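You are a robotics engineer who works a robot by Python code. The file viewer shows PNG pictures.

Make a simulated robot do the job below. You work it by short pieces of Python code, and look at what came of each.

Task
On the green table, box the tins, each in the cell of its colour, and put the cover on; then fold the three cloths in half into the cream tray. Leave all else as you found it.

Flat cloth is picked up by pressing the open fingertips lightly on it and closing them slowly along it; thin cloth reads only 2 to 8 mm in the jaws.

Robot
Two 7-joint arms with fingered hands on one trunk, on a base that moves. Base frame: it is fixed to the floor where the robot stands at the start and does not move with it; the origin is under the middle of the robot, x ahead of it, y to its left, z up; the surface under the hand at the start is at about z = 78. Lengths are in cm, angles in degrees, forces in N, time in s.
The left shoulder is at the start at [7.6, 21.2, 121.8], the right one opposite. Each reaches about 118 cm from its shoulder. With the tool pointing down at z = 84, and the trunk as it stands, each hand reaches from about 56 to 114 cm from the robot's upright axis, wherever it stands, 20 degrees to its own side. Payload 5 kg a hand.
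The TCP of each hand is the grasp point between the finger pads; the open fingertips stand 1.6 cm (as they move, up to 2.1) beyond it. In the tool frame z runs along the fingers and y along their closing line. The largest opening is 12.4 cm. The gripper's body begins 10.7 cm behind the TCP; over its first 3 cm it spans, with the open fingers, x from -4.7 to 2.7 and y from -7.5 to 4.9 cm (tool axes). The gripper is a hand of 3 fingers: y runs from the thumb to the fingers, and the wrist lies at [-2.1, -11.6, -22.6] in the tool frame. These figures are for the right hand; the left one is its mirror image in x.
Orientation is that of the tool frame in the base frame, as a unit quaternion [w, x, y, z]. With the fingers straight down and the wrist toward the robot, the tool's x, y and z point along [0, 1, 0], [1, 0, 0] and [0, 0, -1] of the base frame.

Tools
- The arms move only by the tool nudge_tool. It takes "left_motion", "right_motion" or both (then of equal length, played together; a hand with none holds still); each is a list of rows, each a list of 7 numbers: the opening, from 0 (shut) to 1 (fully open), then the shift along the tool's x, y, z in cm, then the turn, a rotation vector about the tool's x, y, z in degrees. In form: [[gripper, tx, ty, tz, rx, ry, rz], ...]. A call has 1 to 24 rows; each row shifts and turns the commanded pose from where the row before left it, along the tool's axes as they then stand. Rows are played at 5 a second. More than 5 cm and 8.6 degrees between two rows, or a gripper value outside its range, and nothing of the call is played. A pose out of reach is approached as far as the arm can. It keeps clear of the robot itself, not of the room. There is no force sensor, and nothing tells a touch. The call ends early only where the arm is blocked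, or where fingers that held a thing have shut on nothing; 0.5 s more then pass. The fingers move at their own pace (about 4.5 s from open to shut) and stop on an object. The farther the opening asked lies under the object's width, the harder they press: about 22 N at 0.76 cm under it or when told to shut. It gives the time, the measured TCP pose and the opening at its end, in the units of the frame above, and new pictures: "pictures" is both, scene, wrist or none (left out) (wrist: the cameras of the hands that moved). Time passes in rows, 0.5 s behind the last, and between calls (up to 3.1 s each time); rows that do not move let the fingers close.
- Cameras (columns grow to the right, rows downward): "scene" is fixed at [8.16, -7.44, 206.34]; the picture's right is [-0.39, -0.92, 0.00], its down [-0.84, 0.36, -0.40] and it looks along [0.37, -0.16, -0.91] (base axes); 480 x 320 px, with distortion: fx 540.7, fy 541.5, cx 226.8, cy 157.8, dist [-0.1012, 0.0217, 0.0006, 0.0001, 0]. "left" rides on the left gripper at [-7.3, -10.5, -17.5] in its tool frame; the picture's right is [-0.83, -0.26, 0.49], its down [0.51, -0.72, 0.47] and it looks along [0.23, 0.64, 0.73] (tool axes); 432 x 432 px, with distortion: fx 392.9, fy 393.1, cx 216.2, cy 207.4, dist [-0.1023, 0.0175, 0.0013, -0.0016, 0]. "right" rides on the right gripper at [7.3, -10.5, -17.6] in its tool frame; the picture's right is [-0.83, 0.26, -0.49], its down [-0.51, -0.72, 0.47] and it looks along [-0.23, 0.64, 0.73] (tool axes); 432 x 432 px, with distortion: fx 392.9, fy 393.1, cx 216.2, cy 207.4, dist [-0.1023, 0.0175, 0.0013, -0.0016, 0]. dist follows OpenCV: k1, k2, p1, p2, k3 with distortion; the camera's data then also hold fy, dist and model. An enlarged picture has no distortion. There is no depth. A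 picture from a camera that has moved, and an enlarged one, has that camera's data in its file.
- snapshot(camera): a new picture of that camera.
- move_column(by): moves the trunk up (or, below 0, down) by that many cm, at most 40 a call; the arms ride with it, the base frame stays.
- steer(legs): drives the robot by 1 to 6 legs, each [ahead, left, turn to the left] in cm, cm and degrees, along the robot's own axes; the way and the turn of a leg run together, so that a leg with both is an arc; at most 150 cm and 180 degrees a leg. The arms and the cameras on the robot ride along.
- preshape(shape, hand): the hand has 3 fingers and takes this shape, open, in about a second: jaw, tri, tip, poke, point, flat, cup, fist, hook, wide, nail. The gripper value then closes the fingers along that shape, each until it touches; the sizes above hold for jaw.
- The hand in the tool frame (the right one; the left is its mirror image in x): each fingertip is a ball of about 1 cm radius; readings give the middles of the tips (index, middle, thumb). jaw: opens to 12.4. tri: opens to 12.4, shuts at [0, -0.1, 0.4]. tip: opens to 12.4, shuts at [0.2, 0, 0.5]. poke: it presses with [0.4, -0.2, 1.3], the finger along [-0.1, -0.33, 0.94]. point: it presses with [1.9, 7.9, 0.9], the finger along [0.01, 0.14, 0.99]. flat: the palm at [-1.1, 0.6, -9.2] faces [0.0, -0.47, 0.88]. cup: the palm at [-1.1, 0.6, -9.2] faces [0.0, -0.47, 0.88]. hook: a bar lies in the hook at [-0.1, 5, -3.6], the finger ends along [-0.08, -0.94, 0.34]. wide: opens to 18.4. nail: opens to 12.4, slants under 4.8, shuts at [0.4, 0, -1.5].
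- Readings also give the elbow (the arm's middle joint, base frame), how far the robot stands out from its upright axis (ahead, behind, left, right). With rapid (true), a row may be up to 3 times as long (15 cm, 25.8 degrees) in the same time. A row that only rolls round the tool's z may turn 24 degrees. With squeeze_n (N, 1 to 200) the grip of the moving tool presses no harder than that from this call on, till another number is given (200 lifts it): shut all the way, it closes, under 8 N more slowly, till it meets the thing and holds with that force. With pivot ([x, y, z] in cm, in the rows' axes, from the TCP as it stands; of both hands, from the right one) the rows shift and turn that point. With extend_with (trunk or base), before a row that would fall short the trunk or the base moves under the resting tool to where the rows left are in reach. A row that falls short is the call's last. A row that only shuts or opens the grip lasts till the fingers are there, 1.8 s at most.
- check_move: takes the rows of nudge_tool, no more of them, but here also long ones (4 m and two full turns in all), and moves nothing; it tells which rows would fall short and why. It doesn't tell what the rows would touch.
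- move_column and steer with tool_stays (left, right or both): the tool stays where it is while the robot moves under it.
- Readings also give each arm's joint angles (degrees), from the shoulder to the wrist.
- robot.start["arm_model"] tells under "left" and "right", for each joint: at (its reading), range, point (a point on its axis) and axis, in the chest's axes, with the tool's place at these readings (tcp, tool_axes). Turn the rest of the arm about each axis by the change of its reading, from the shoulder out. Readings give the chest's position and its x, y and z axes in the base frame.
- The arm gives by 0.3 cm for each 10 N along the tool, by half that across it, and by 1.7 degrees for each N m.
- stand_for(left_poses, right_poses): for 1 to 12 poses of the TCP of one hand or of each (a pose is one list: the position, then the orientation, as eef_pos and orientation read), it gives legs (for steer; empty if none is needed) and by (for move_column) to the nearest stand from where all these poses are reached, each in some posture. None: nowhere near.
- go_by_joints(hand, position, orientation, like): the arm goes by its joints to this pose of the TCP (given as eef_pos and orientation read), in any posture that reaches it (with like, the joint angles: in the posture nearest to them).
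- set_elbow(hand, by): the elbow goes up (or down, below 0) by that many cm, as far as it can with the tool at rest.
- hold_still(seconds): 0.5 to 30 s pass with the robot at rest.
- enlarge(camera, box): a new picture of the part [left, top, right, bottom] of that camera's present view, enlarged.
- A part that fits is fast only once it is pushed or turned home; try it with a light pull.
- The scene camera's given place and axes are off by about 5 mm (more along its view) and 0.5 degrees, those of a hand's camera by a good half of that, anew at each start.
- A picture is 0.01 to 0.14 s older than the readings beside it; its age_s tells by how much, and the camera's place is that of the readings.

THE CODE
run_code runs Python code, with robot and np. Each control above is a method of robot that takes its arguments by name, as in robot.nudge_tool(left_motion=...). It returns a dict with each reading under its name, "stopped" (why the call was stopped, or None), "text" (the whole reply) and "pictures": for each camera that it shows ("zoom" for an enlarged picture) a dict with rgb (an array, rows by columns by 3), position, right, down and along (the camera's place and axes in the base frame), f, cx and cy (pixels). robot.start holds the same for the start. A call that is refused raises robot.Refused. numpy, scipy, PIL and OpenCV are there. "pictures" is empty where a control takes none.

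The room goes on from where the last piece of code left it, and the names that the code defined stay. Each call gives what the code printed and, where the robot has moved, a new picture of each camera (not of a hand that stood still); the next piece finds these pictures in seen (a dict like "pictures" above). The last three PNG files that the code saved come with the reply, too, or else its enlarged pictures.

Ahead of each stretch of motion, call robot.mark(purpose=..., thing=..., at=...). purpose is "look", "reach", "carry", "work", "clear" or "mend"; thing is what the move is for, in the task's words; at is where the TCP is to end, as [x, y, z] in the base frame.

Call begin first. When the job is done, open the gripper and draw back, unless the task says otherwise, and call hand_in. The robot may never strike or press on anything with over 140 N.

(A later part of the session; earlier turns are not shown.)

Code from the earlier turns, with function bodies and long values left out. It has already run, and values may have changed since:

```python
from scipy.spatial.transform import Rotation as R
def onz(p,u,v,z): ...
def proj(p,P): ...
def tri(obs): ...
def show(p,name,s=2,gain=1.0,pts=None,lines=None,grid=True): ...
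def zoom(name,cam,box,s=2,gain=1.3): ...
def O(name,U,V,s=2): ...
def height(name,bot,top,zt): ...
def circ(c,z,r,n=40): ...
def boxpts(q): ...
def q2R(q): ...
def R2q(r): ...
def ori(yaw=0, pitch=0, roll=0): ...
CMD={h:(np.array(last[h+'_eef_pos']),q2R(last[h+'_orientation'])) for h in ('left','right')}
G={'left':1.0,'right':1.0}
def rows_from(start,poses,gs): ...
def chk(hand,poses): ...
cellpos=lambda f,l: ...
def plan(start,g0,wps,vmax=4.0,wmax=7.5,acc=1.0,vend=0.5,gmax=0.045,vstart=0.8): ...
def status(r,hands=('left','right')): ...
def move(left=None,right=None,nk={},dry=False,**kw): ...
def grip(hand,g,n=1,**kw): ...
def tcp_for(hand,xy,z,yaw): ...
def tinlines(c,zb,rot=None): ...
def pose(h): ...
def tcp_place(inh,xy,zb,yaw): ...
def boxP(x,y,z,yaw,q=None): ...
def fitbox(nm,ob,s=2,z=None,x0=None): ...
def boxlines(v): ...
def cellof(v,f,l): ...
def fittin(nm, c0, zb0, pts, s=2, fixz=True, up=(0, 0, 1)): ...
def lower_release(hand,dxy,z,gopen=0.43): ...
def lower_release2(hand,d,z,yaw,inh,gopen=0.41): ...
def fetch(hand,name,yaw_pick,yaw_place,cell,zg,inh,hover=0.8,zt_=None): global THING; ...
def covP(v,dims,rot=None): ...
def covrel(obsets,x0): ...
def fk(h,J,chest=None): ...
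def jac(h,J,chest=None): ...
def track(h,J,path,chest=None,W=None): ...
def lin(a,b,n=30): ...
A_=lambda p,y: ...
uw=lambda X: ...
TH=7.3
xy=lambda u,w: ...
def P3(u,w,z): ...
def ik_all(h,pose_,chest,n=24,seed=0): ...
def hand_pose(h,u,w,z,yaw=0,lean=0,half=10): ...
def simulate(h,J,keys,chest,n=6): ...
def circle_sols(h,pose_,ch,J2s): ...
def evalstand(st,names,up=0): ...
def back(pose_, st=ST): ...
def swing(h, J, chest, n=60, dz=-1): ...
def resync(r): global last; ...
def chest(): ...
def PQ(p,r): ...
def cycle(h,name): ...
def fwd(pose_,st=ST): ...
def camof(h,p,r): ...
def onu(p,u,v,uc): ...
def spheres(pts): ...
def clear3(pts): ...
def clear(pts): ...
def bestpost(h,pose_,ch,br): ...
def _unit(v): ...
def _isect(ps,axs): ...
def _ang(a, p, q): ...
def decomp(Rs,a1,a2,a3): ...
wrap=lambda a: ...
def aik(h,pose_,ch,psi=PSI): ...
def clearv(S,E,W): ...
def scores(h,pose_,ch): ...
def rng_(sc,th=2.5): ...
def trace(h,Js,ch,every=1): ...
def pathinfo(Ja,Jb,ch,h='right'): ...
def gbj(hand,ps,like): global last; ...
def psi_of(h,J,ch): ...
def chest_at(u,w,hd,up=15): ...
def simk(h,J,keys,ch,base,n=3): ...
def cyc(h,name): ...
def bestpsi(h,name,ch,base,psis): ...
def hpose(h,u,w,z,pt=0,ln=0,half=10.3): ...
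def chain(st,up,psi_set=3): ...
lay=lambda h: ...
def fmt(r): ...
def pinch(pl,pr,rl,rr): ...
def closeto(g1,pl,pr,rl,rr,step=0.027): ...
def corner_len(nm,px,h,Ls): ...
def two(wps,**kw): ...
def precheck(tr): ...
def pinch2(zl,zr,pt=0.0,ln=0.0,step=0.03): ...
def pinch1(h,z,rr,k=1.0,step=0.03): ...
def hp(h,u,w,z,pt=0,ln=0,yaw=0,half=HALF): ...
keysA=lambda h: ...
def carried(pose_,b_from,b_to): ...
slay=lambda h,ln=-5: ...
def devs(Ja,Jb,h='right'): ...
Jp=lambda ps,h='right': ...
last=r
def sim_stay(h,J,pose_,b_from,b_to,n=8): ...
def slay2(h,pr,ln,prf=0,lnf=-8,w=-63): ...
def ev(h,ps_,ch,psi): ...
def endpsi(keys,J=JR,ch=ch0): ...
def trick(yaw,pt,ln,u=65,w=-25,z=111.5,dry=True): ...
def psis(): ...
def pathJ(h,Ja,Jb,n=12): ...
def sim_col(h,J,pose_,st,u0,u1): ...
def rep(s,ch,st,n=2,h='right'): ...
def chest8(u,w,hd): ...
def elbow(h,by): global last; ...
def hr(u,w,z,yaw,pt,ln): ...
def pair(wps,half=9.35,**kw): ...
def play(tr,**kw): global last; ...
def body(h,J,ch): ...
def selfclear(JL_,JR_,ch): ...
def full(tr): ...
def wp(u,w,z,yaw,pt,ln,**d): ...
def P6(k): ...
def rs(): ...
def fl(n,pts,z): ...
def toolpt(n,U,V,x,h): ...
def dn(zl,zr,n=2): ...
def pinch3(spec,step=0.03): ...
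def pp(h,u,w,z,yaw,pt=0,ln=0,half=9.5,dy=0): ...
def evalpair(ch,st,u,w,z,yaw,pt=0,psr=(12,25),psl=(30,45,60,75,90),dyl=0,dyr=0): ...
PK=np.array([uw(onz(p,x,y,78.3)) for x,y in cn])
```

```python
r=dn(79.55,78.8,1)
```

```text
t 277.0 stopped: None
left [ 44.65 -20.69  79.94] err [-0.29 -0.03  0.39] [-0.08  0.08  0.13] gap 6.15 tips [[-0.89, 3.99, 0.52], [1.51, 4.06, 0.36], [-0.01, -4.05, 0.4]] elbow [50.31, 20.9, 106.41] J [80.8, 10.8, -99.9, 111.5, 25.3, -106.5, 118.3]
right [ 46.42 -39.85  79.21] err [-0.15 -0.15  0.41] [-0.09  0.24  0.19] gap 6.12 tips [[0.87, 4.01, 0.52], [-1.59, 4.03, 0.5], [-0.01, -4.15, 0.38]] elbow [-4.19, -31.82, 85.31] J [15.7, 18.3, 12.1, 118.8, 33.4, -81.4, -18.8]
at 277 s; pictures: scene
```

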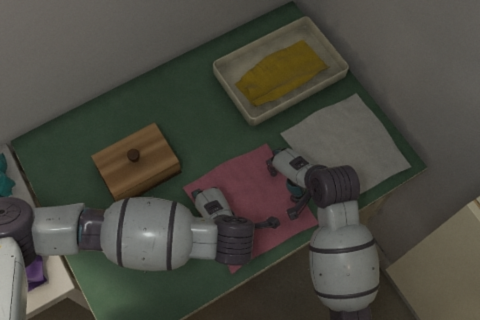

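```python
robot.mark(purpose='reach',thing='pink cloth',at=[float(x) for x in P3(43.3,-45.3,78.9)])
def pinch4(spec,step=0.035):
    """spec: hand -> (k, dz at once, dpitch at once)"""
    tr={}
    for h,(k,dz,dp) in spec.items():
        g0=G[h];gs=list(np.linspace(g0,0.11,int(round((max(G[x] for x in spec)-0.11)/step))+1)[1:])+[0.0,0.0]
        sh=[6.2*(g0-g) for g in gs[:-2]];tot=6.2*g0-0.15;sh+=[sh[-1]+(tot-sh[-1])*0.7,tot]
        p,r_=CMD[h];y=r_.apply([0,1,0]);y[2]=0;y/=np.linalg.norm(y);r1=r_*R.from_euler('x',-dp,degrees=True)
        tr[h]=([(p+k*s*y+[0,0,dz*min(1,(i+1)/3)],r1) for i,s in enumerate(sh)],gs)
    return play(tr,squeeze_n=20)
r=pinch4({'left':(0.7,0.1,0.8),'right':(0.7,0.12,0.9)})
zoom('Lp3','left',[130,130,432,432],2,1.9);zoom('Rp3','right',[0,130,302,432],2,1.7);zoom('Sp3','scene',[170,135,330,280],2,1.4)
```

```text
t 280.1 stopped: None
left [ 46.63 -20.63  80.08] err [-0.37 -0.16  0.43] [-0.04  0.15 -0.03] gap 0.0 tips [[-0.89, 0.56, 0.61], [1.49, 0.66, 0.57], [-0.05, -1.3, 0.49]] elbow [50.59, 21.49, 106.89] J [81.4, 11.6, -99.3, 110.5, 24.9, -105.3, 116.8]
right [ 48.35 -39.59  79.18] err [-0.28 -0.11  0.26] [0.09 0.42 0.02] gap 1.16 tips [[0.88, 1.0, 0.29], [-1.53, 1.23, 0.25], [-0.02, -0.37, -0.08]] elbow [-2.5, -31.49, 85.01] J [17.8, 17.5, 11.1, 117.1, 32.6, -81.0, -18.9]
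at 281 s; pictures: scene, right, left, Lp3.png, Rp3.png, Sp3.png
```

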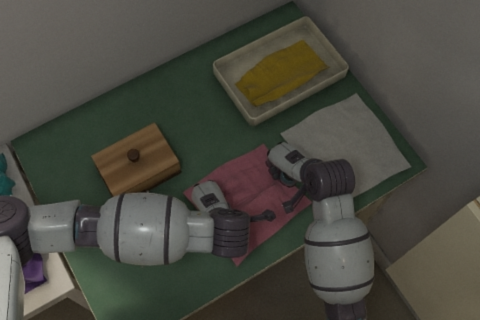

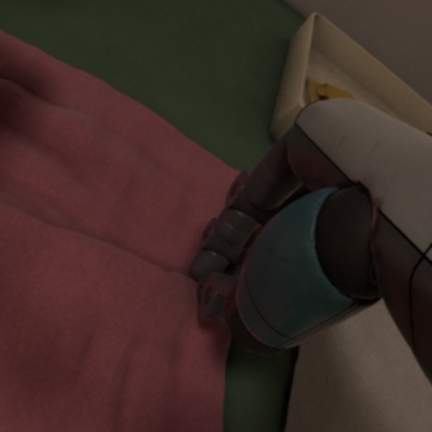

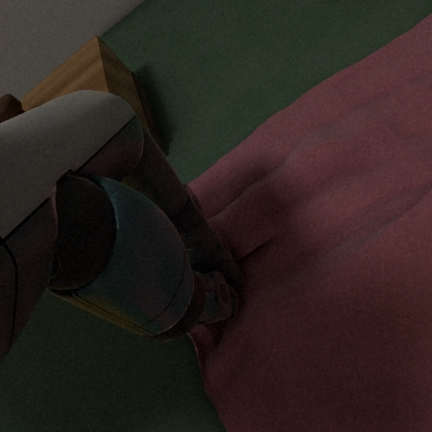

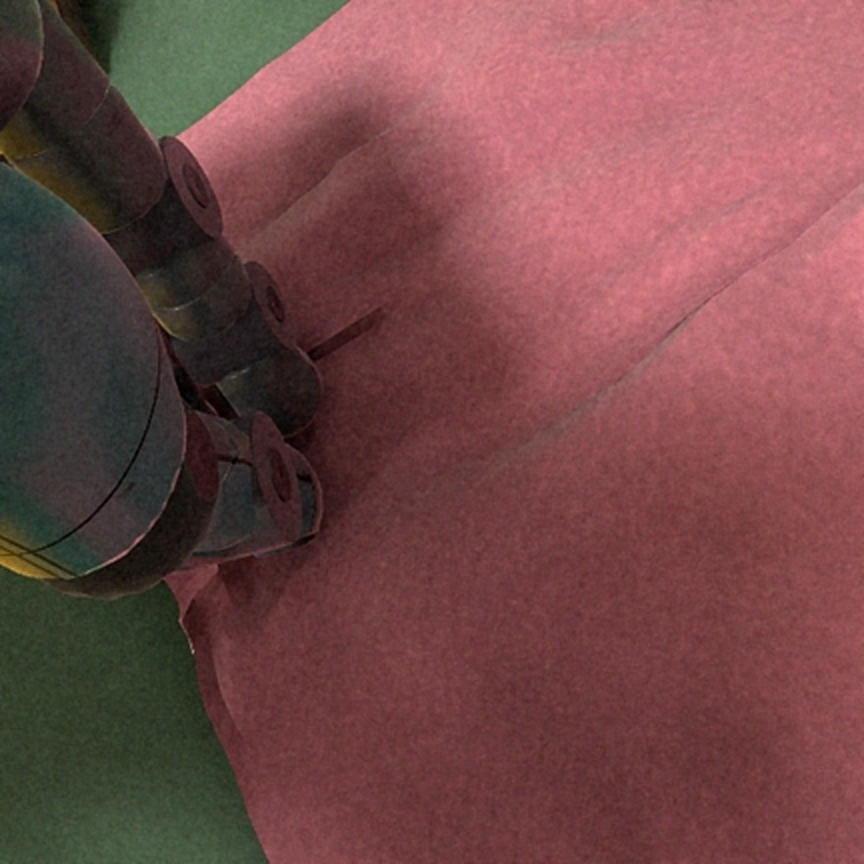

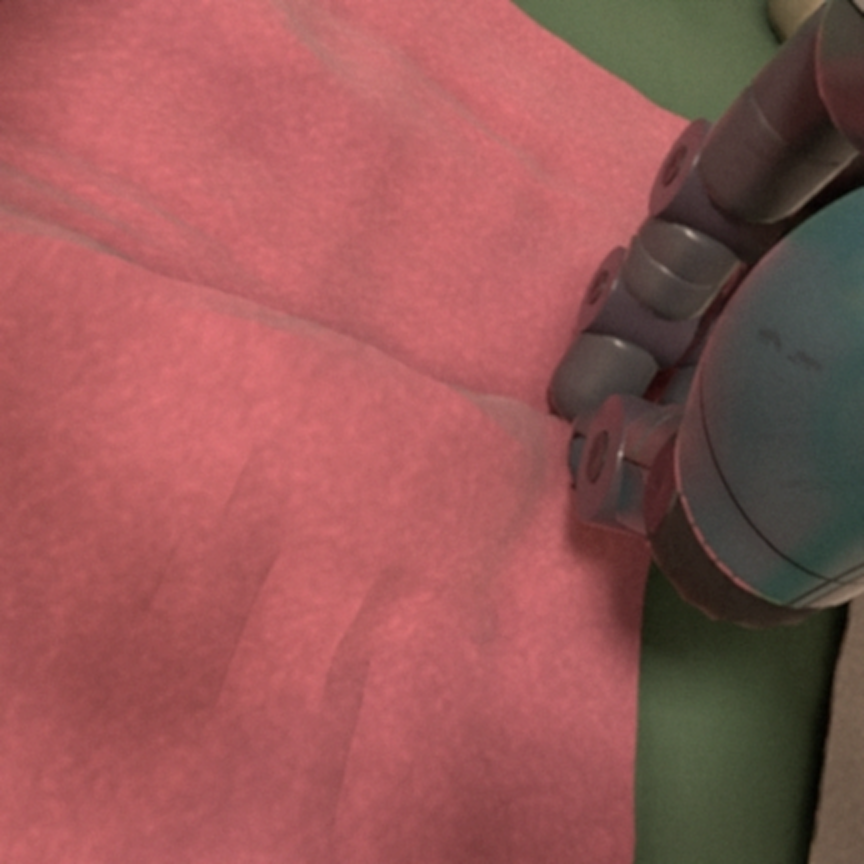

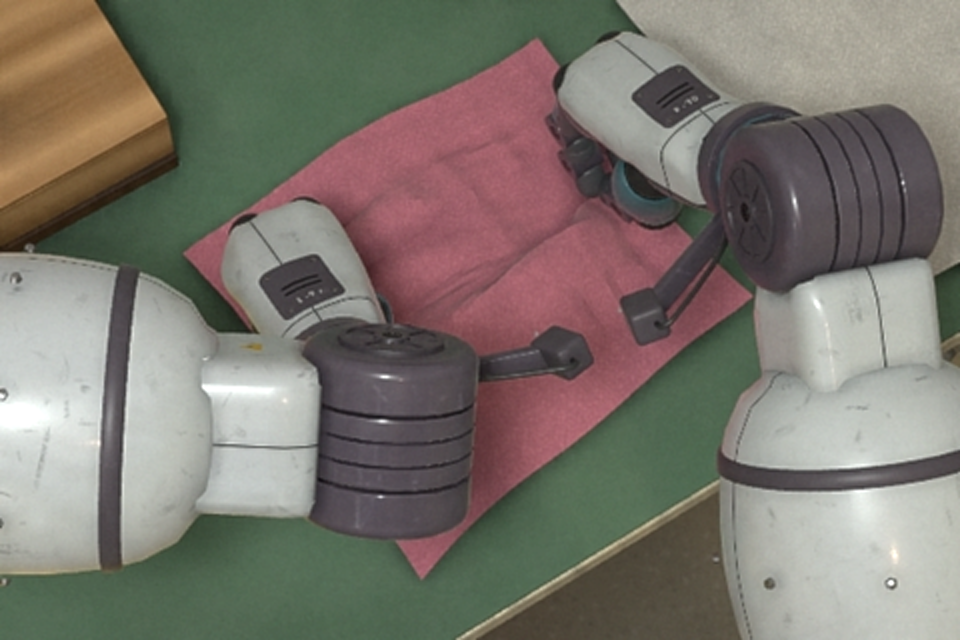

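```python
robot.mark(purpose='mend',thing='pink cloth',at=[float(x) for x in P3(42.0,-26.2,81.8)])
u,w=uw(CMD['left'][0])
r=move(left=[wp(u,w,81.6,-2,0.8,0,g=0.04,rad=0.5),wp(42.0,-26.2,81.8,-2,0.5,0,g=0.47)],vmax=1.2,gmax=0.048,vstart=1.0,vend=1.2)
zoom('Lp4','left',[130,130,432,432],2,1.9);zoom('Rp4','right',[0,60,302,362],2,1.7);zoom('Sp4','scene',[170,135,330,280],2,1.4)
```

```text
rows 11
t 283.6 stopped: None
left [ 44.66 -20.73  81.99] err [-0.33 -0.08  0.19] [-0.2   0.33 -0.03] gap 4.84 tips [[-0.81, 3.54, 0.47], [1.58, 3.62, 0.57], [-0.04, -3.58, 0.38]] elbow [50.6, 20.89, 106.9] J [81.4, 10.9, -98.4, 113.2, 25.9, -108.4, 117.8]
at 284 s; pictures: scene, right, left, Lp4.png, Rp4.png, Sp4.png
```

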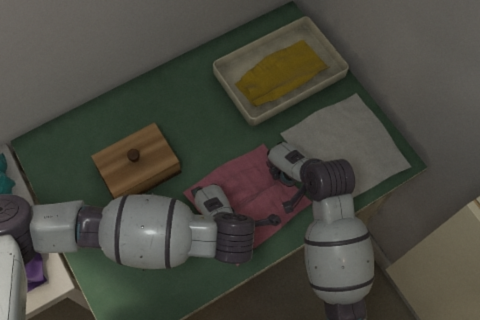

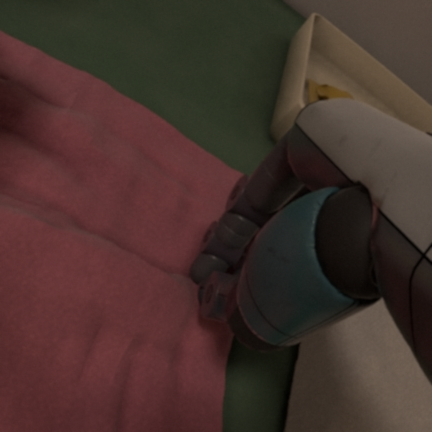

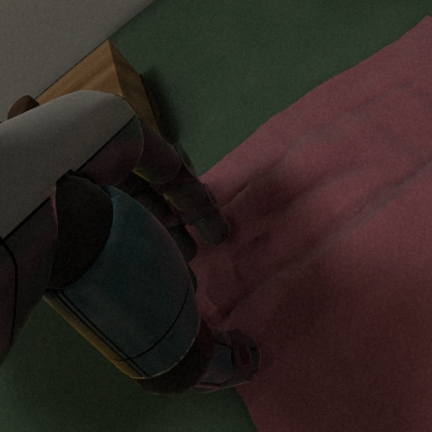

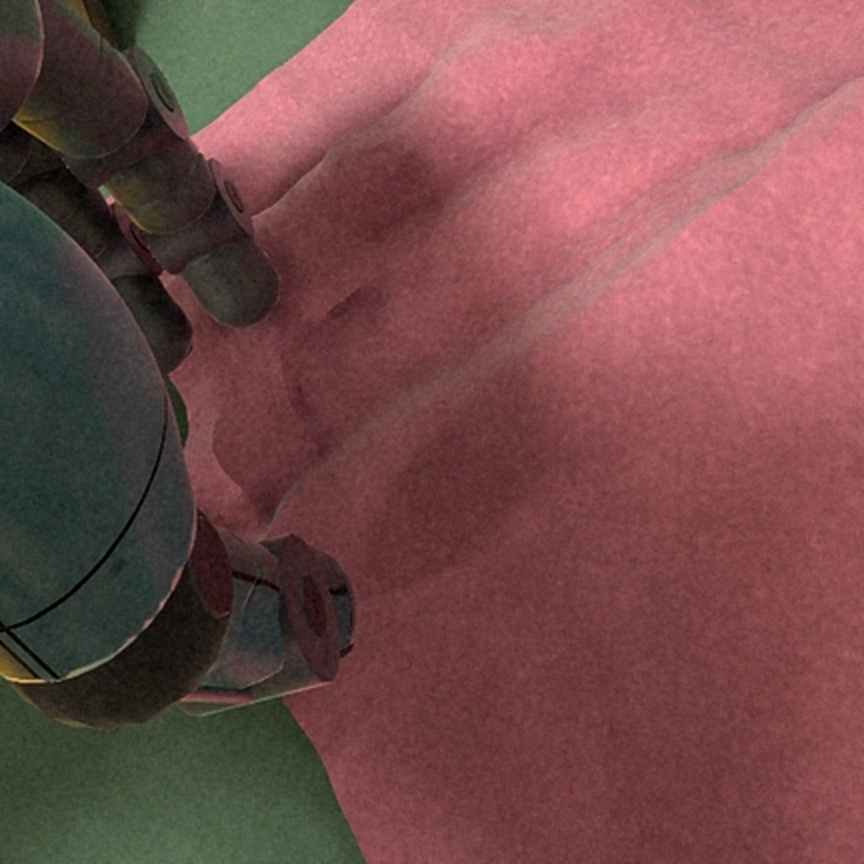

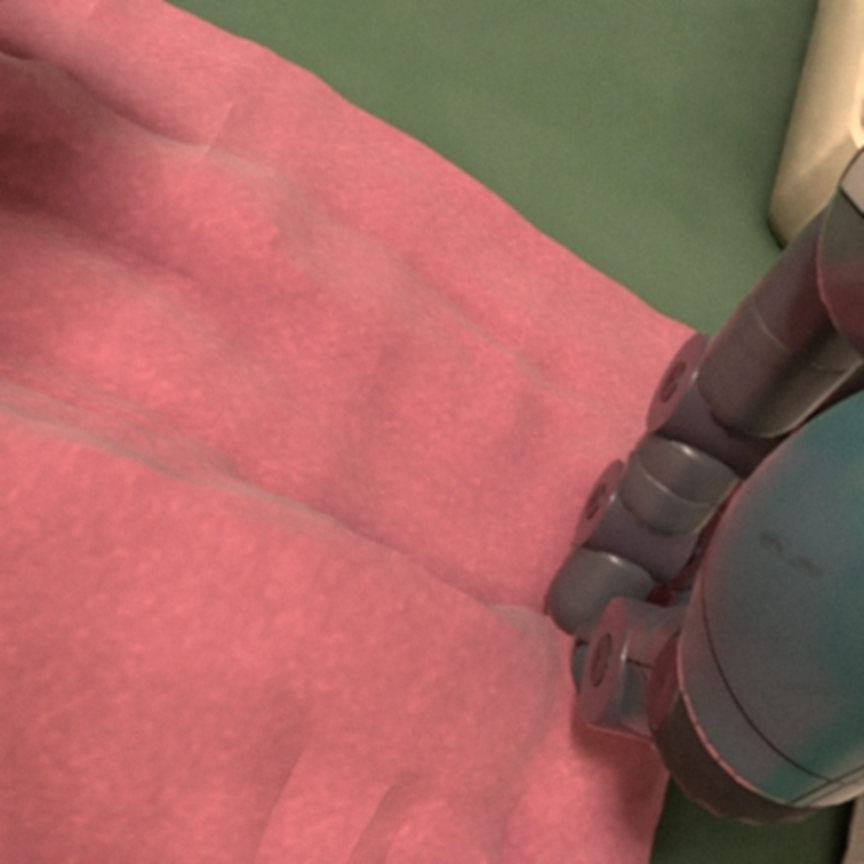

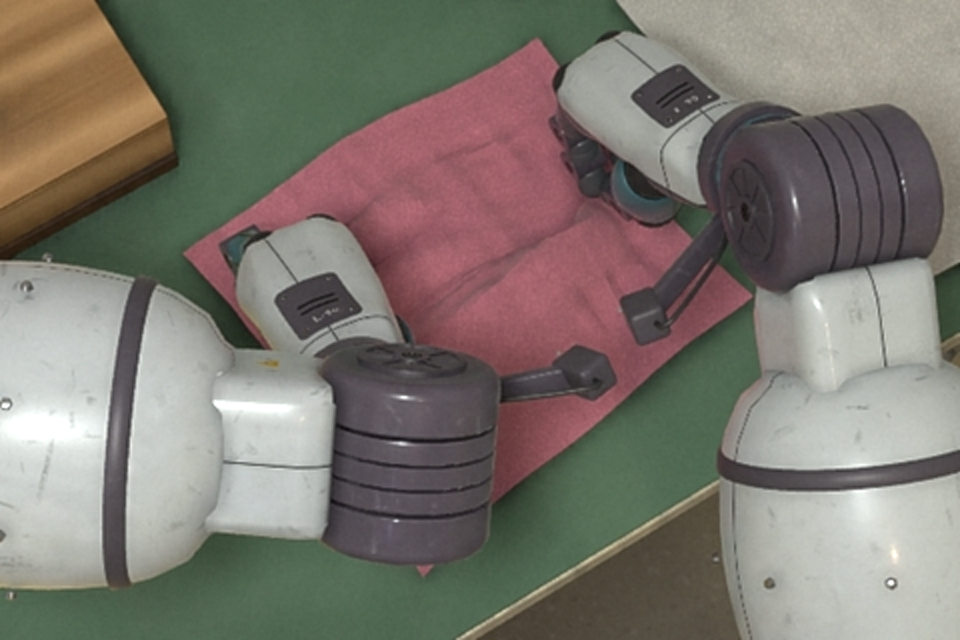

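```python
for z in (79,80,81): print(z,'L crest',fl('Lp4',[(268,528),(330,455),(450,375),(600,280),(760,160)],z),'S',fl('Sp4',[(420,320),(500,265),(585,215)],z-.3))
print('2nd',fl('Lp4',[(255,215),(330,160),(420,85)],79.5),'far',fl('Lp4',[(192,137),(280,65),(352,2)],78.6),'side',fl('Lp4',[(170,375),(190,445),(285,700),(330,770),(365,860)],78.6))
print('S corners',fl('Sp4',[(184,254),(538,38),(752,297),(424,578)],78.3))
for h in CMD: print(h,[np.r_[uw(p),p[2]].round(1) for p in (q2R(last[h+'_orientation']).apply(last[h+'_fingertips'])+last[h+'_eef_pos'])])
```

```text
79 L crest [(41.1, -25.2), (41.9, -27.1), (42.1, -30.3), (42.3, -34.0), (42.8, -38.0)] S [(43.1, -32.1), (43.6, -37.7), (43.8, -43.5)]
80 L crest [(40.6, -25.5), (41.3, -27.4), (41.5, -30.4), (41.7, -34.0), (42.2, -37.8)] S [(42.8, -31.9), (43.3, -37.5), (43.5, -43.3)]
81 L crest [(40.1, -25.9), (40.8, -27.7), (41.0, -30.6), (41.2, -33.9), (41.6, -37.5)] S [(42.5, -31.7), (43.1, -37.3), (43.2, -43.0)]
2nd [(48.6, -27.8), (48.8, -30.2), (49.2, -33.0)] far [(53.3, -26.7), (53.7, -30.0), (54.3, -32.7)] side [(46.3, -23.8), (44.2, -23.8), (37.8, -24.1), (36.2, -24.6), (34.6, -24.7)]
S corners [(53.4, -22.5), (54.9, -47.3), (34.9, -49.2), (30.4, -24.9)]
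left [array([ 45.2, -27.2,  81.5]), array([ 45.3, -24.8,  81.4]), array([ 38.1, -26.2,  81.6])]
right [array([ 44. , -44.6,  78.8]), array([ 43.6, -46.9,  79. ]), array([ 42.8, -45.5,  79.1])]
at 284 s; pictures: none, as the robot has not moved
```

```python
robot.mark(purpose='mend',thing='pink cloth',at=[float(x) for x in P3(43.3,-26.3,79.85)])
o=ori(TH-2,0.6,0)
r=play({'left':([(P3(42.1,-26.3,z),o) for z in (81.2,80.5,80.0,79.72)],[0.48]*4)})
r=pinch4({'left':(0.45,0.13,0.0)})
zoom('Lp5','left',[130,130,432,432],2,1.9);zoom('Sp5','scene',[170,135,330,280],2,1.4)
```

```text
t 284.8 stopped: None
left [ 44.75 -20.81  79.93] err [-0.35 -0.07  0.21] [-0.12  0.35 -0.03] gap 5.94 tips [[-0.81, 3.92, 0.43], [1.57, 4.05, 0.5], [-0.07, -4.01, 0.38]] elbow [50.29, 20.79, 106.3] J [80.9, 10.7, -99.9, 111.5, 25.0, -106.7, 118.3]
t 289.6 stopped: None
left [ 45.95 -20.72  80.08] err [-0.42 -0.1   0.23] [-0.29  0.51 -0.03] gap 0.0 tips [[-0.9, 0.99, 0.59], [1.64, 0.95, 0.54], [0.04, -1.03, 0.36]] elbow [50.5, 21.4, 106.61] J [81.2, 11.4, -99.3, 111.0, 25.1, -105.7, 117.3]
at 290 s; pictures: scene, left, Lp5.png, Sp5.png
```

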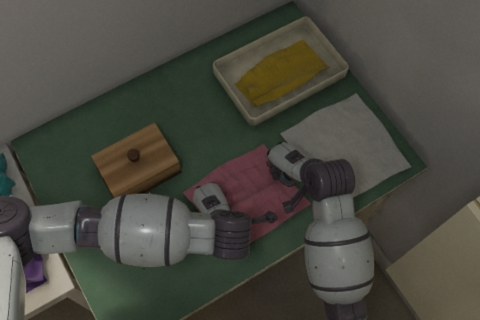

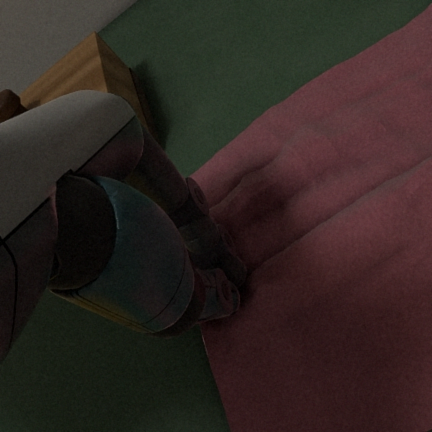

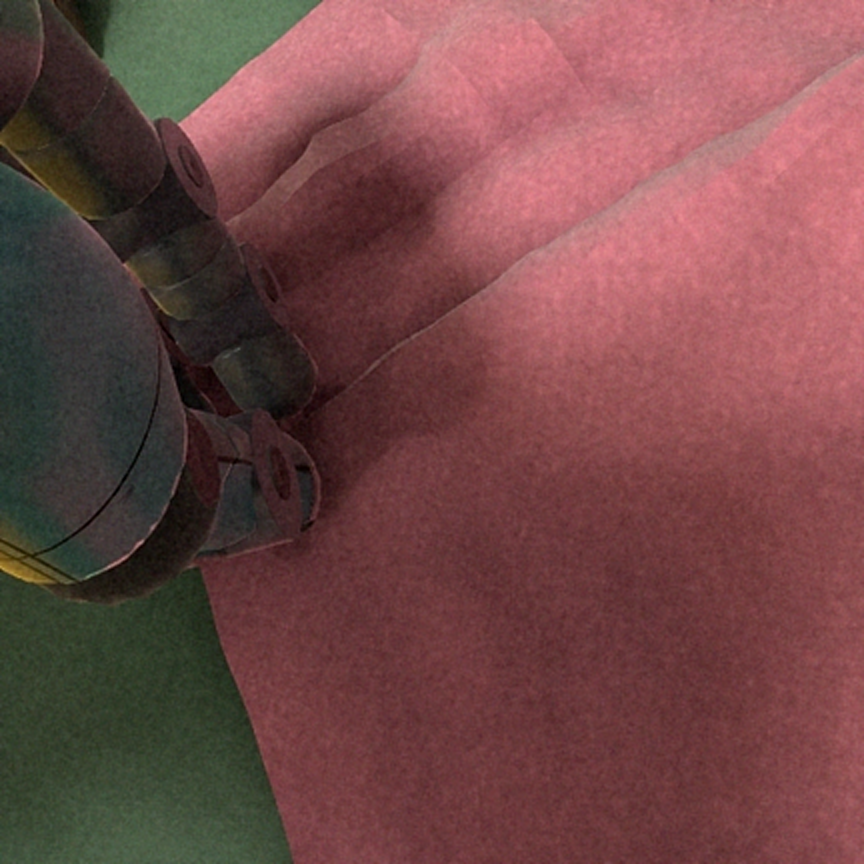

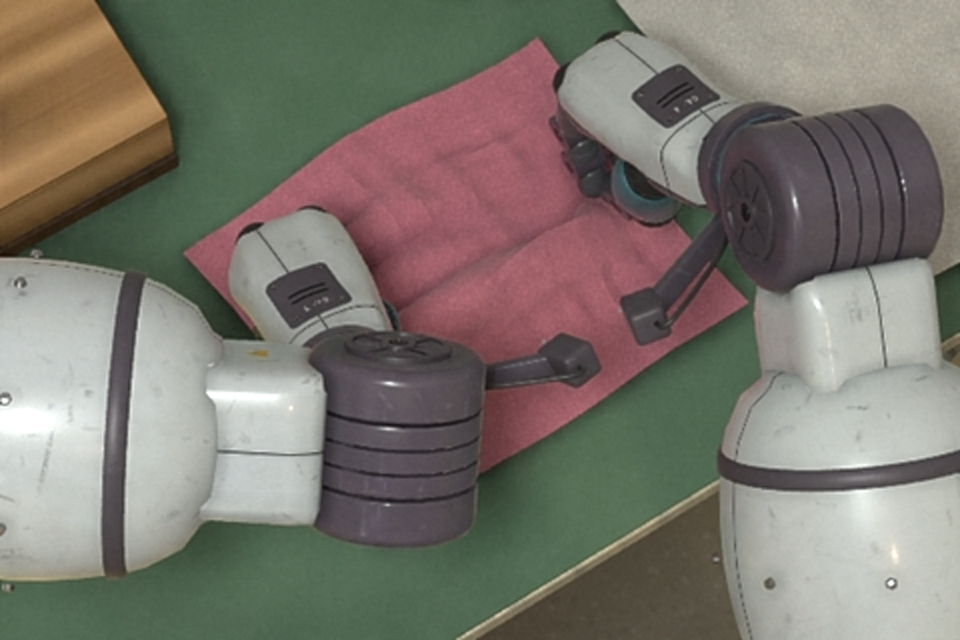

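```python
robot.mark(purpose='mend',thing='pink cloth',at=[float(x) for x in P3(44.3,-26.3,81.5)])
u,w=uw(CMD['left'][0])
r=move(left=[wp(u,w,81.4,-3,0,0.5,g=0.04,rad=0.5),wp(44.3,-26.3,81.5,-5,-1,1.5,g=0.34)],vmax=1.2,gmax=0.048,vstart=1.0,vend=1.2);rs()
zoom('Lp6','left',[130,130,432,432],2,1.9);zoom('Rp6','right',[0,60,302,362],2,1.7);zoom('Sp6','scene',[170,135,330,280],2,1.4)
```

```text
rows 8
t 292.4 stopped: None
left [ 46.92 -20.52  81.67] err [-0.36 -0.06  0.17] [-0.1   0.18  0.55] gap 3.51 tips [[-0.9, 2.78, 0.53], [1.56, 2.76, 0.48], [0.02, -2.94, 0.37]] elbow [51.39, 21.82, 108.18] J [83.0, 12.2, -98.2, 111.3, 28.1, -104.6, 113.5]
{'left': np.float64(75.5), 'right': np.float64(21.1)} clear [30.1  6.6 12. ] self [ 6.2  7.2  0.9 11.8]
at 292 s; pictures: scene, left, Lp6.png, Rp6.png, Sp6.png
```

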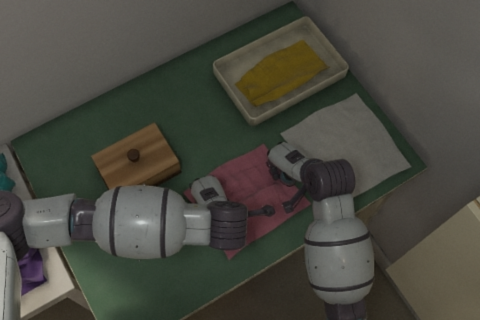

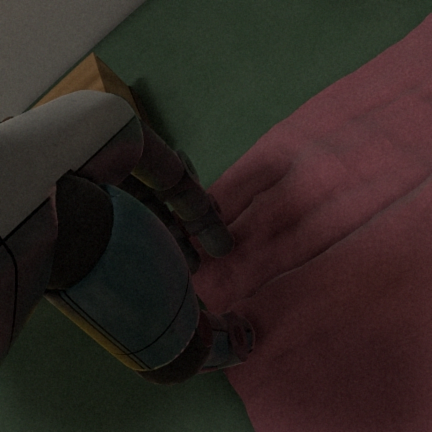

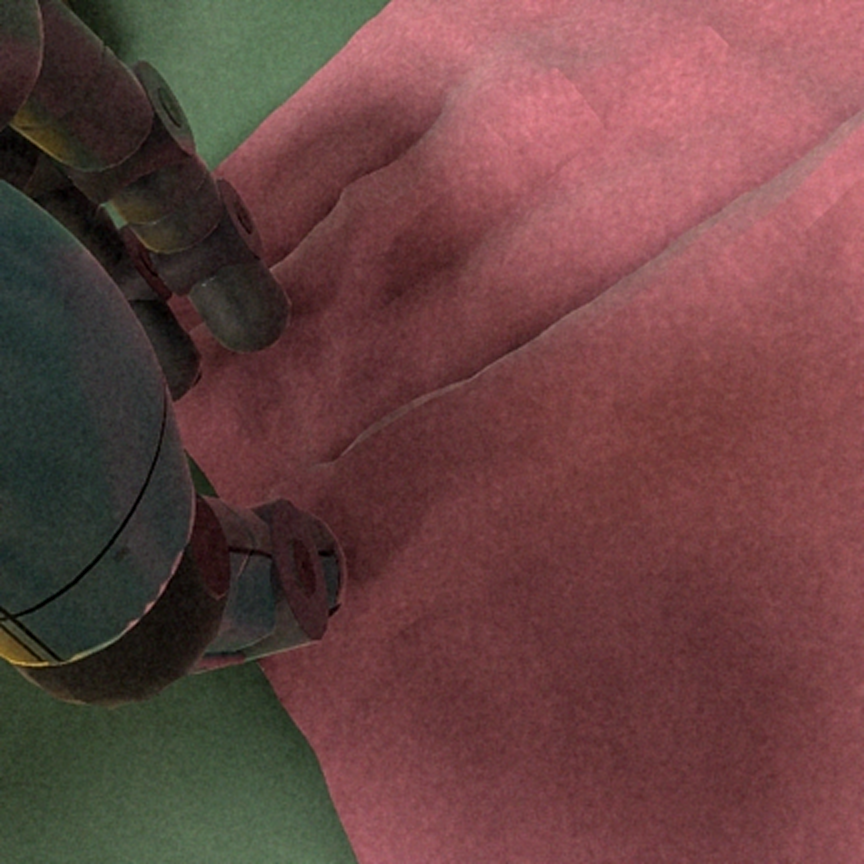

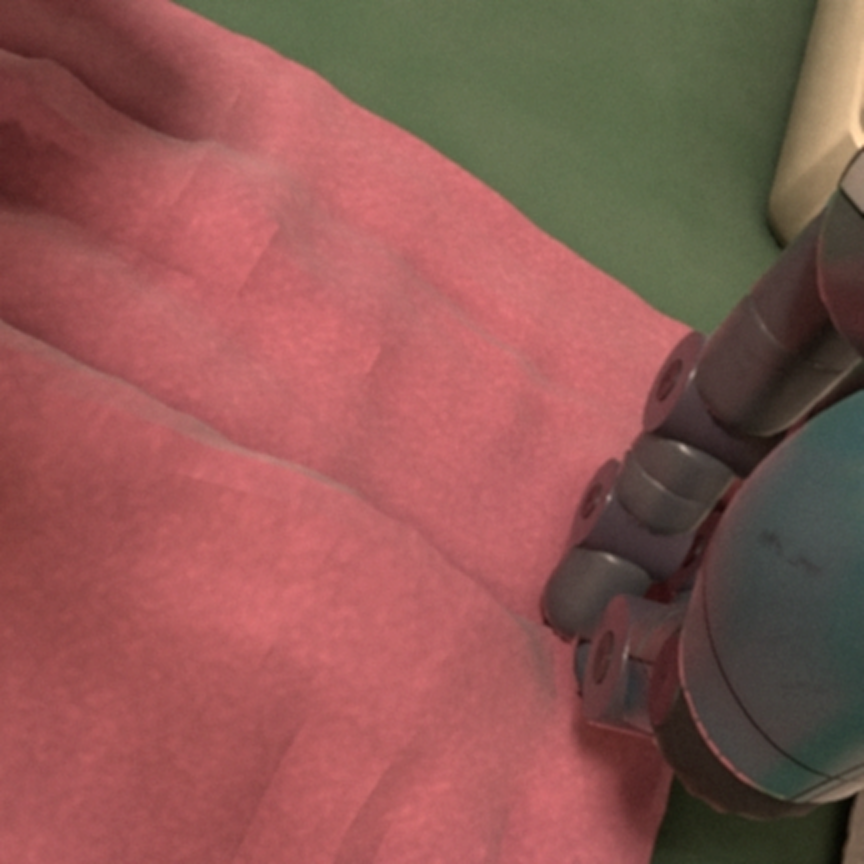

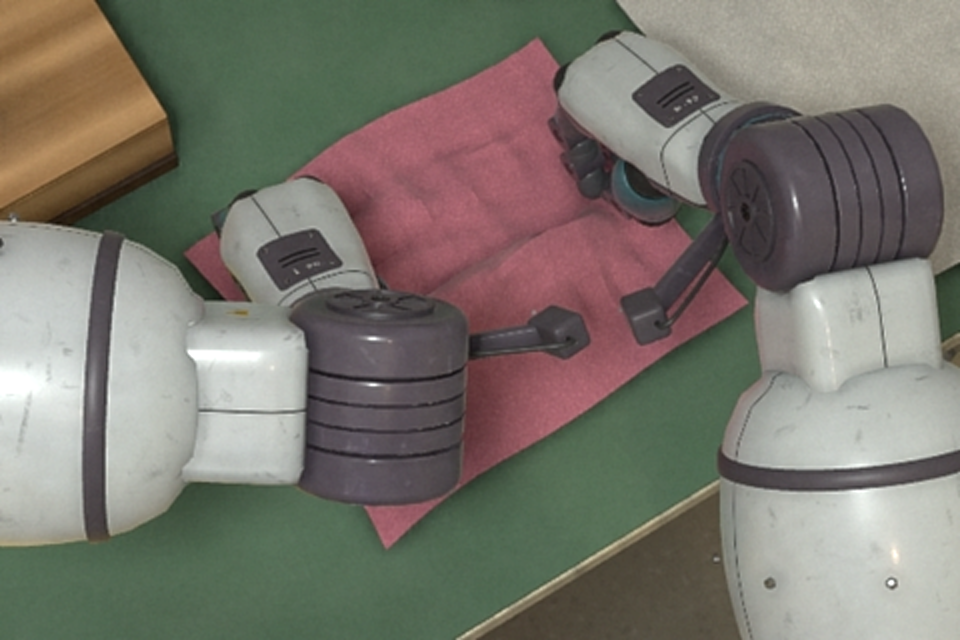

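```python
print(last['right_finger_gap'],last['right_fingertips'])
for z in (79,80,81): print(z,'L crest',fl('Lp6',[(325,463),(400,408),(520,348),(650,258),(770,180)],z),'S',fl('Sp6',[(410,297),(490,255),(570,220)],z-.3),'R',fl('Rp6',[(0,322),(220,443),(350,490),(545,628)],z-.7))
print('2nd',fl('Lp6',[(272,268),(345,188),(440,115)],79.5),'far',fl('Lp6',[(217,170),(390,2)],78.6),'side',fl('Lp6',[(187,453),(215,495),(258,660),(357,860)],78.6))
print('S corners',fl('Sp6',[(184,254),(538,38),(748,304),(387,549)],78.3))
for h in CMD: print(h,[np.r_[uw(p),p[2]].round(1) for p in (q2R(last[h+'_orientation']).apply(last[h+'_fingertips'])+last[h+'_eef_pos'])])
zoom('Rp6b','right',[150,230,250,330],2,1.8)
```

```text
0.09 [[0.87, 0.9, 0.44], [-1.59, 0.59, 0.22], [-0.08, -0.13, 0.08]]
79 L crest [(43.7, -27.0), (43.9, -29.1), (43.5, -31.9), (43.6, -35.1), (43.6, -37.8)] S [(44.5, -32.3), (44.4, -37.5), (43.9, -42.6)] R [(43.2, -32.6), (43.1, -36.8), (43.6, -39.3), (42.9, -44.0)]
80 L crest [(43.2, -27.3), (43.3, -29.3), (43.0, -32.0), (43.1, -35.0), (43.1, -37.5)] S [(44.3, -32.1), (44.1, -37.3), (43.7, -42.4)] R [(42.6, -32.9), (42.6, -36.9), (43.0, -39.2), (42.3, -43.6)]
81 L crest [(42.7, -27.7), (42.8, -29.5), (42.5, -32.0), (42.6, -34.9), (42.6, -37.3)] S [(44.0, -31.9), (43.8, -37.1), (43.4, -42.1)] R [(42.0, -33.2), (42.0, -36.9), (42.3, -39.2), (41.7, -43.3)]
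2nd [(48.6, -28.0), (49.3, -30.5), (49.4, -33.4)] far [(53.2, -27.6), (54.4, -34.1)] side [(46.2, -23.9), (44.8, -24.2), (41.0, -23.8), (36.9, -24.3)]
S corners [(53.4, -22.5), (54.9, -47.3), (34.6, -48.8), (32.8, -23.9)]
left [array([ 46.6, -27.4,  81.1]), array([ 46.8, -25. ,  81.2]), array([ 41. , -26.1,  81.4])]
right [array([ 43.9, -44.6,  78.7]), array([ 43.5, -47. ,  79. ]), array([ 42.8, -45.5,  79.1])]
at 292 s; pictures: Rp6b.png
```

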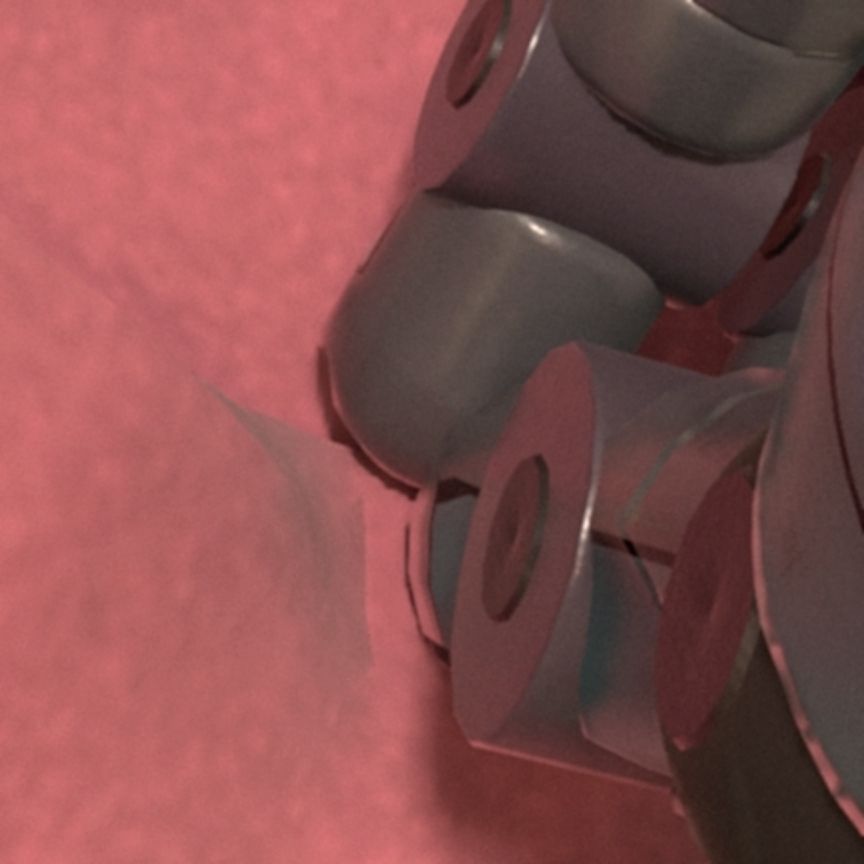

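```python
robot.mark(purpose='mend',thing='pink cloth',at=[float(x) for x in P3(43.5,-45.3,78.8)])
u,w=uw(CMD['right'][0])
r=move(right=[wp(u,w,80.6,-1,1,0,g=0.04,rad=0.5),wp(43.6,-45.3,80.7,-1,1.2,0,g=0.36)],left=[wp(44.2,-26.3,81.4,-4,1.2,1.0,g=0.36)],vmax=1.2,gmax=0.048,vstart=1.0,vend=1.2)
zoom('Rp7','right',[60,130,302,432],2,1.7);zoom('Sp7','scene',[240,150,310,210],2,1.4)
```

```text
rows 9
t 294.8 stopped: None
left [ 46.82 -20.54  81.59] err [-0.36 -0.07  0.19] [-0.15  0.27  0.26] gap 4.49 tips [[-0.88, 3.26, 0.5], [1.7, 3.21, 0.5], [0.04, -3.28, 0.3]] elbow [51.19, 21.49, 107.91] J [82.7, 11.8, -99.0, 111.7, 25.9, -105.9, 115.1]
right [ 48.79 -39.52  80.85] err [-0.21 -0.13  0.15] [-0.24  0.21  0.02] gap 4.18 tips [[0.96, 3.11, 0.51], [-1.55, 3.07, 0.55], [-0.03, -3.24, 0.43]] elbow [-1.91, -32.01, 85.19] J [18.7, 17.9, 11.0, 118.3, 32.7, -82.2, -18.0]
at 295 s; pictures: scene, right, left, Rp7.png, Sp7.png
```

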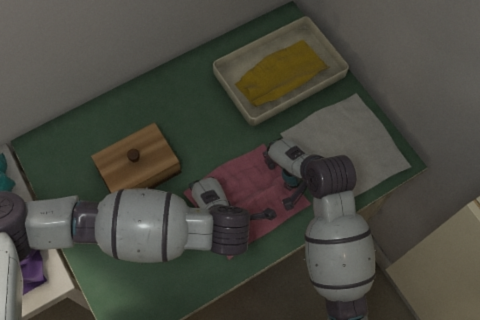

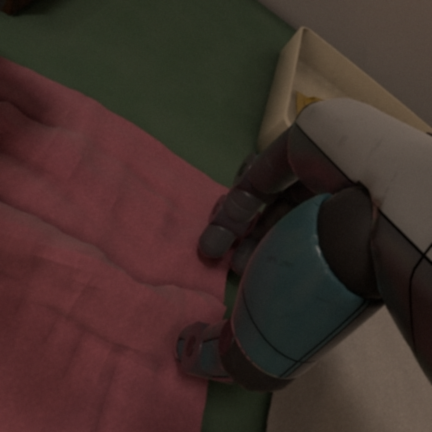

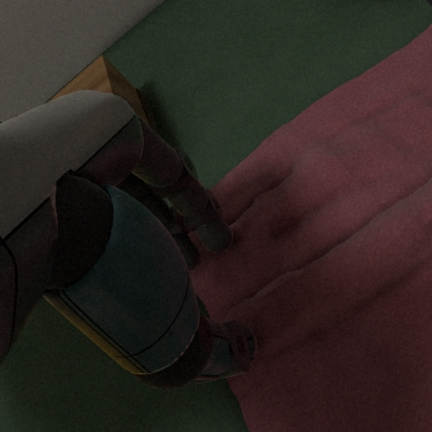

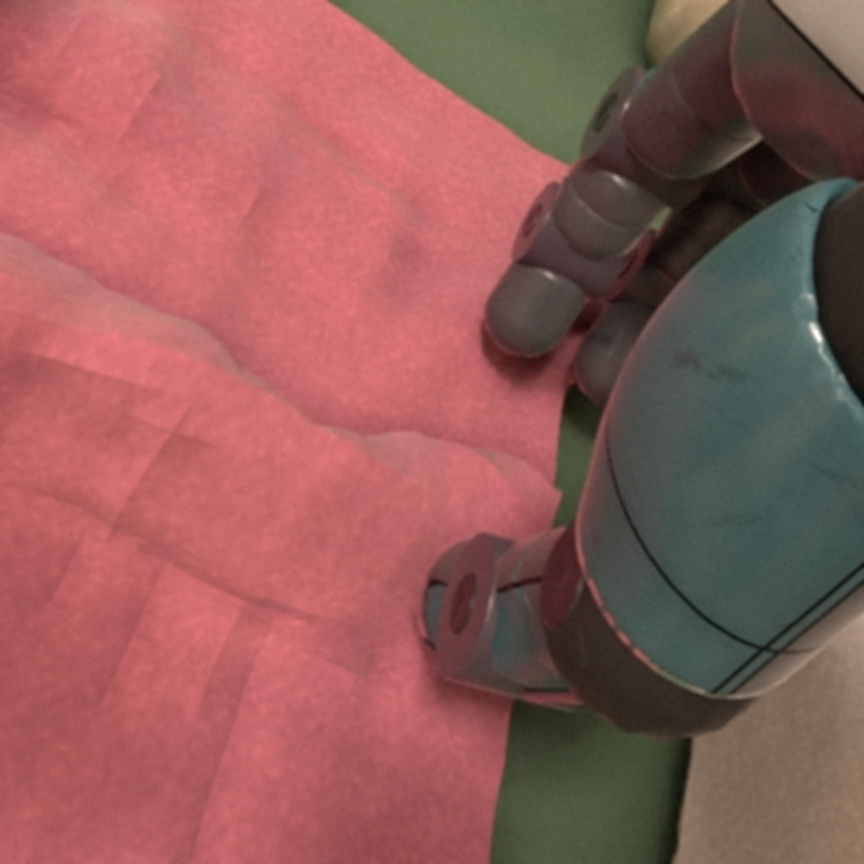

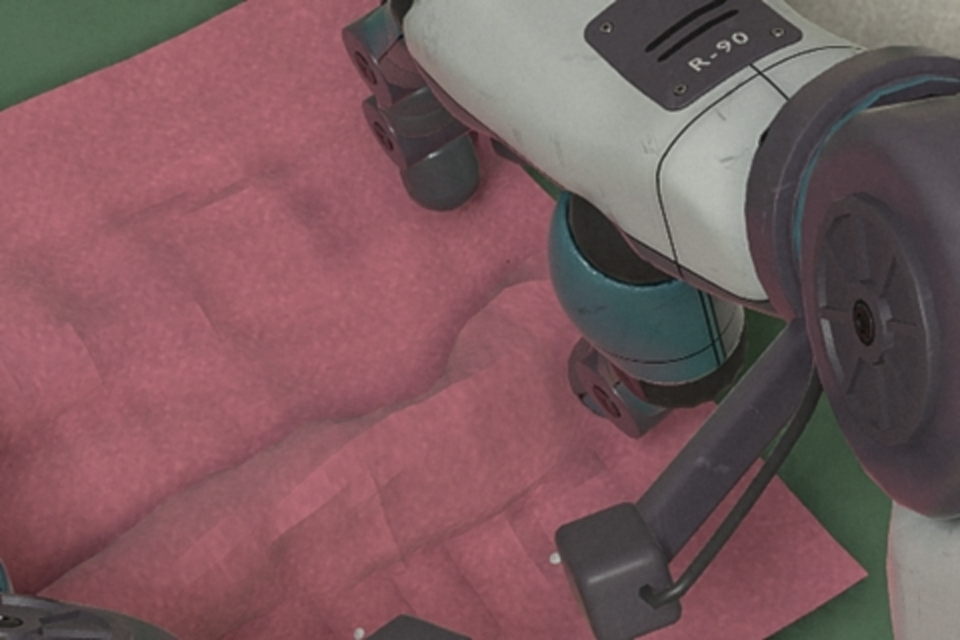

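```python
robot.mark(purpose='mend',thing='pink cloth',at=[float(x) for x in P3(43.6,-45.3,78.8)])
tr={}
for h,zs in (('left',(80.7,80.0,79.55)),('right',(80.0,79.3,78.82))):
    p,o=CMD[h];tr[h]=([(np.r_[p[:2],z],o) for z in zs],[0.36]*3)
r=play(tr)
r=pinch4({'left':(0.1,0.06,0.0),'right':(0.1,0.06,0.0)},step=0.025)
zoom('Lp8','left',[130,130,432,432],2,1.9);zoom('Rp8','right',[0,130,302,432],2,1.7);zoom('Sp8','scene',[170,135,330,280],2,1.4)
```

```text
t 295.9 stopped: None
left [ 46.85 -20.56  79.93] err [-0.33 -0.09  0.38] [-0.24  0.35  0.26] gap 4.52 tips [[-0.88, 3.26, 0.5], [1.7, 3.21, 0.5], [0.04, -3.28, 0.3]] elbow [50.88, 21.52, 107.4] J [82.2, 11.6, -100.2, 110.3, 25.2, -104.3, 115.6]
right [ 48.77 -39.53  79.28] err [-0.23 -0.14  0.46] [-0.25  0.37  0.02] gap 4.44 tips [[0.9, 3.19, 0.51], [-1.47, 3.18, 0.48], [-0.05, -3.27, 0.27]] elbow [-2.29, -31.7, 85.09] J [18.1, 17.7, 10.7, 116.9, 32.4, -80.5, -18.7]
t 299.1 stopped: None
left [ 47.1  -20.53  79.93] err [-0.29 -0.07  0.32] [-0.15  0.27  0.26] gap 0.84 tips [[-0.79, 1.2, 0.44], [1.59, 1.01, 0.33], [-0.18, -0.68, 0.13]] elbow [50.98, 21.61, 107.5] J [82.3, 11.8, -100.2, 110.3, 25.1, -104.2, 115.4]
right [ 49.01 -39.51  79.17] err [-0.2  -0.14  0.29] [-0.24  0.21  0.11] gap 1.01 tips [[0.88, 1.18, 0.25], [-1.67, 0.94, 0.3], [0.17, -0.73, 0.09]] elbow [-2.21, -31.6, 85.01] J [18.2, 17.6, 10.6, 116.7, 32.4, -80.2, -18.7]
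at 299 s; pictures: scene, right, left, Lp8.png, Rp8.png, Sp8.png
```

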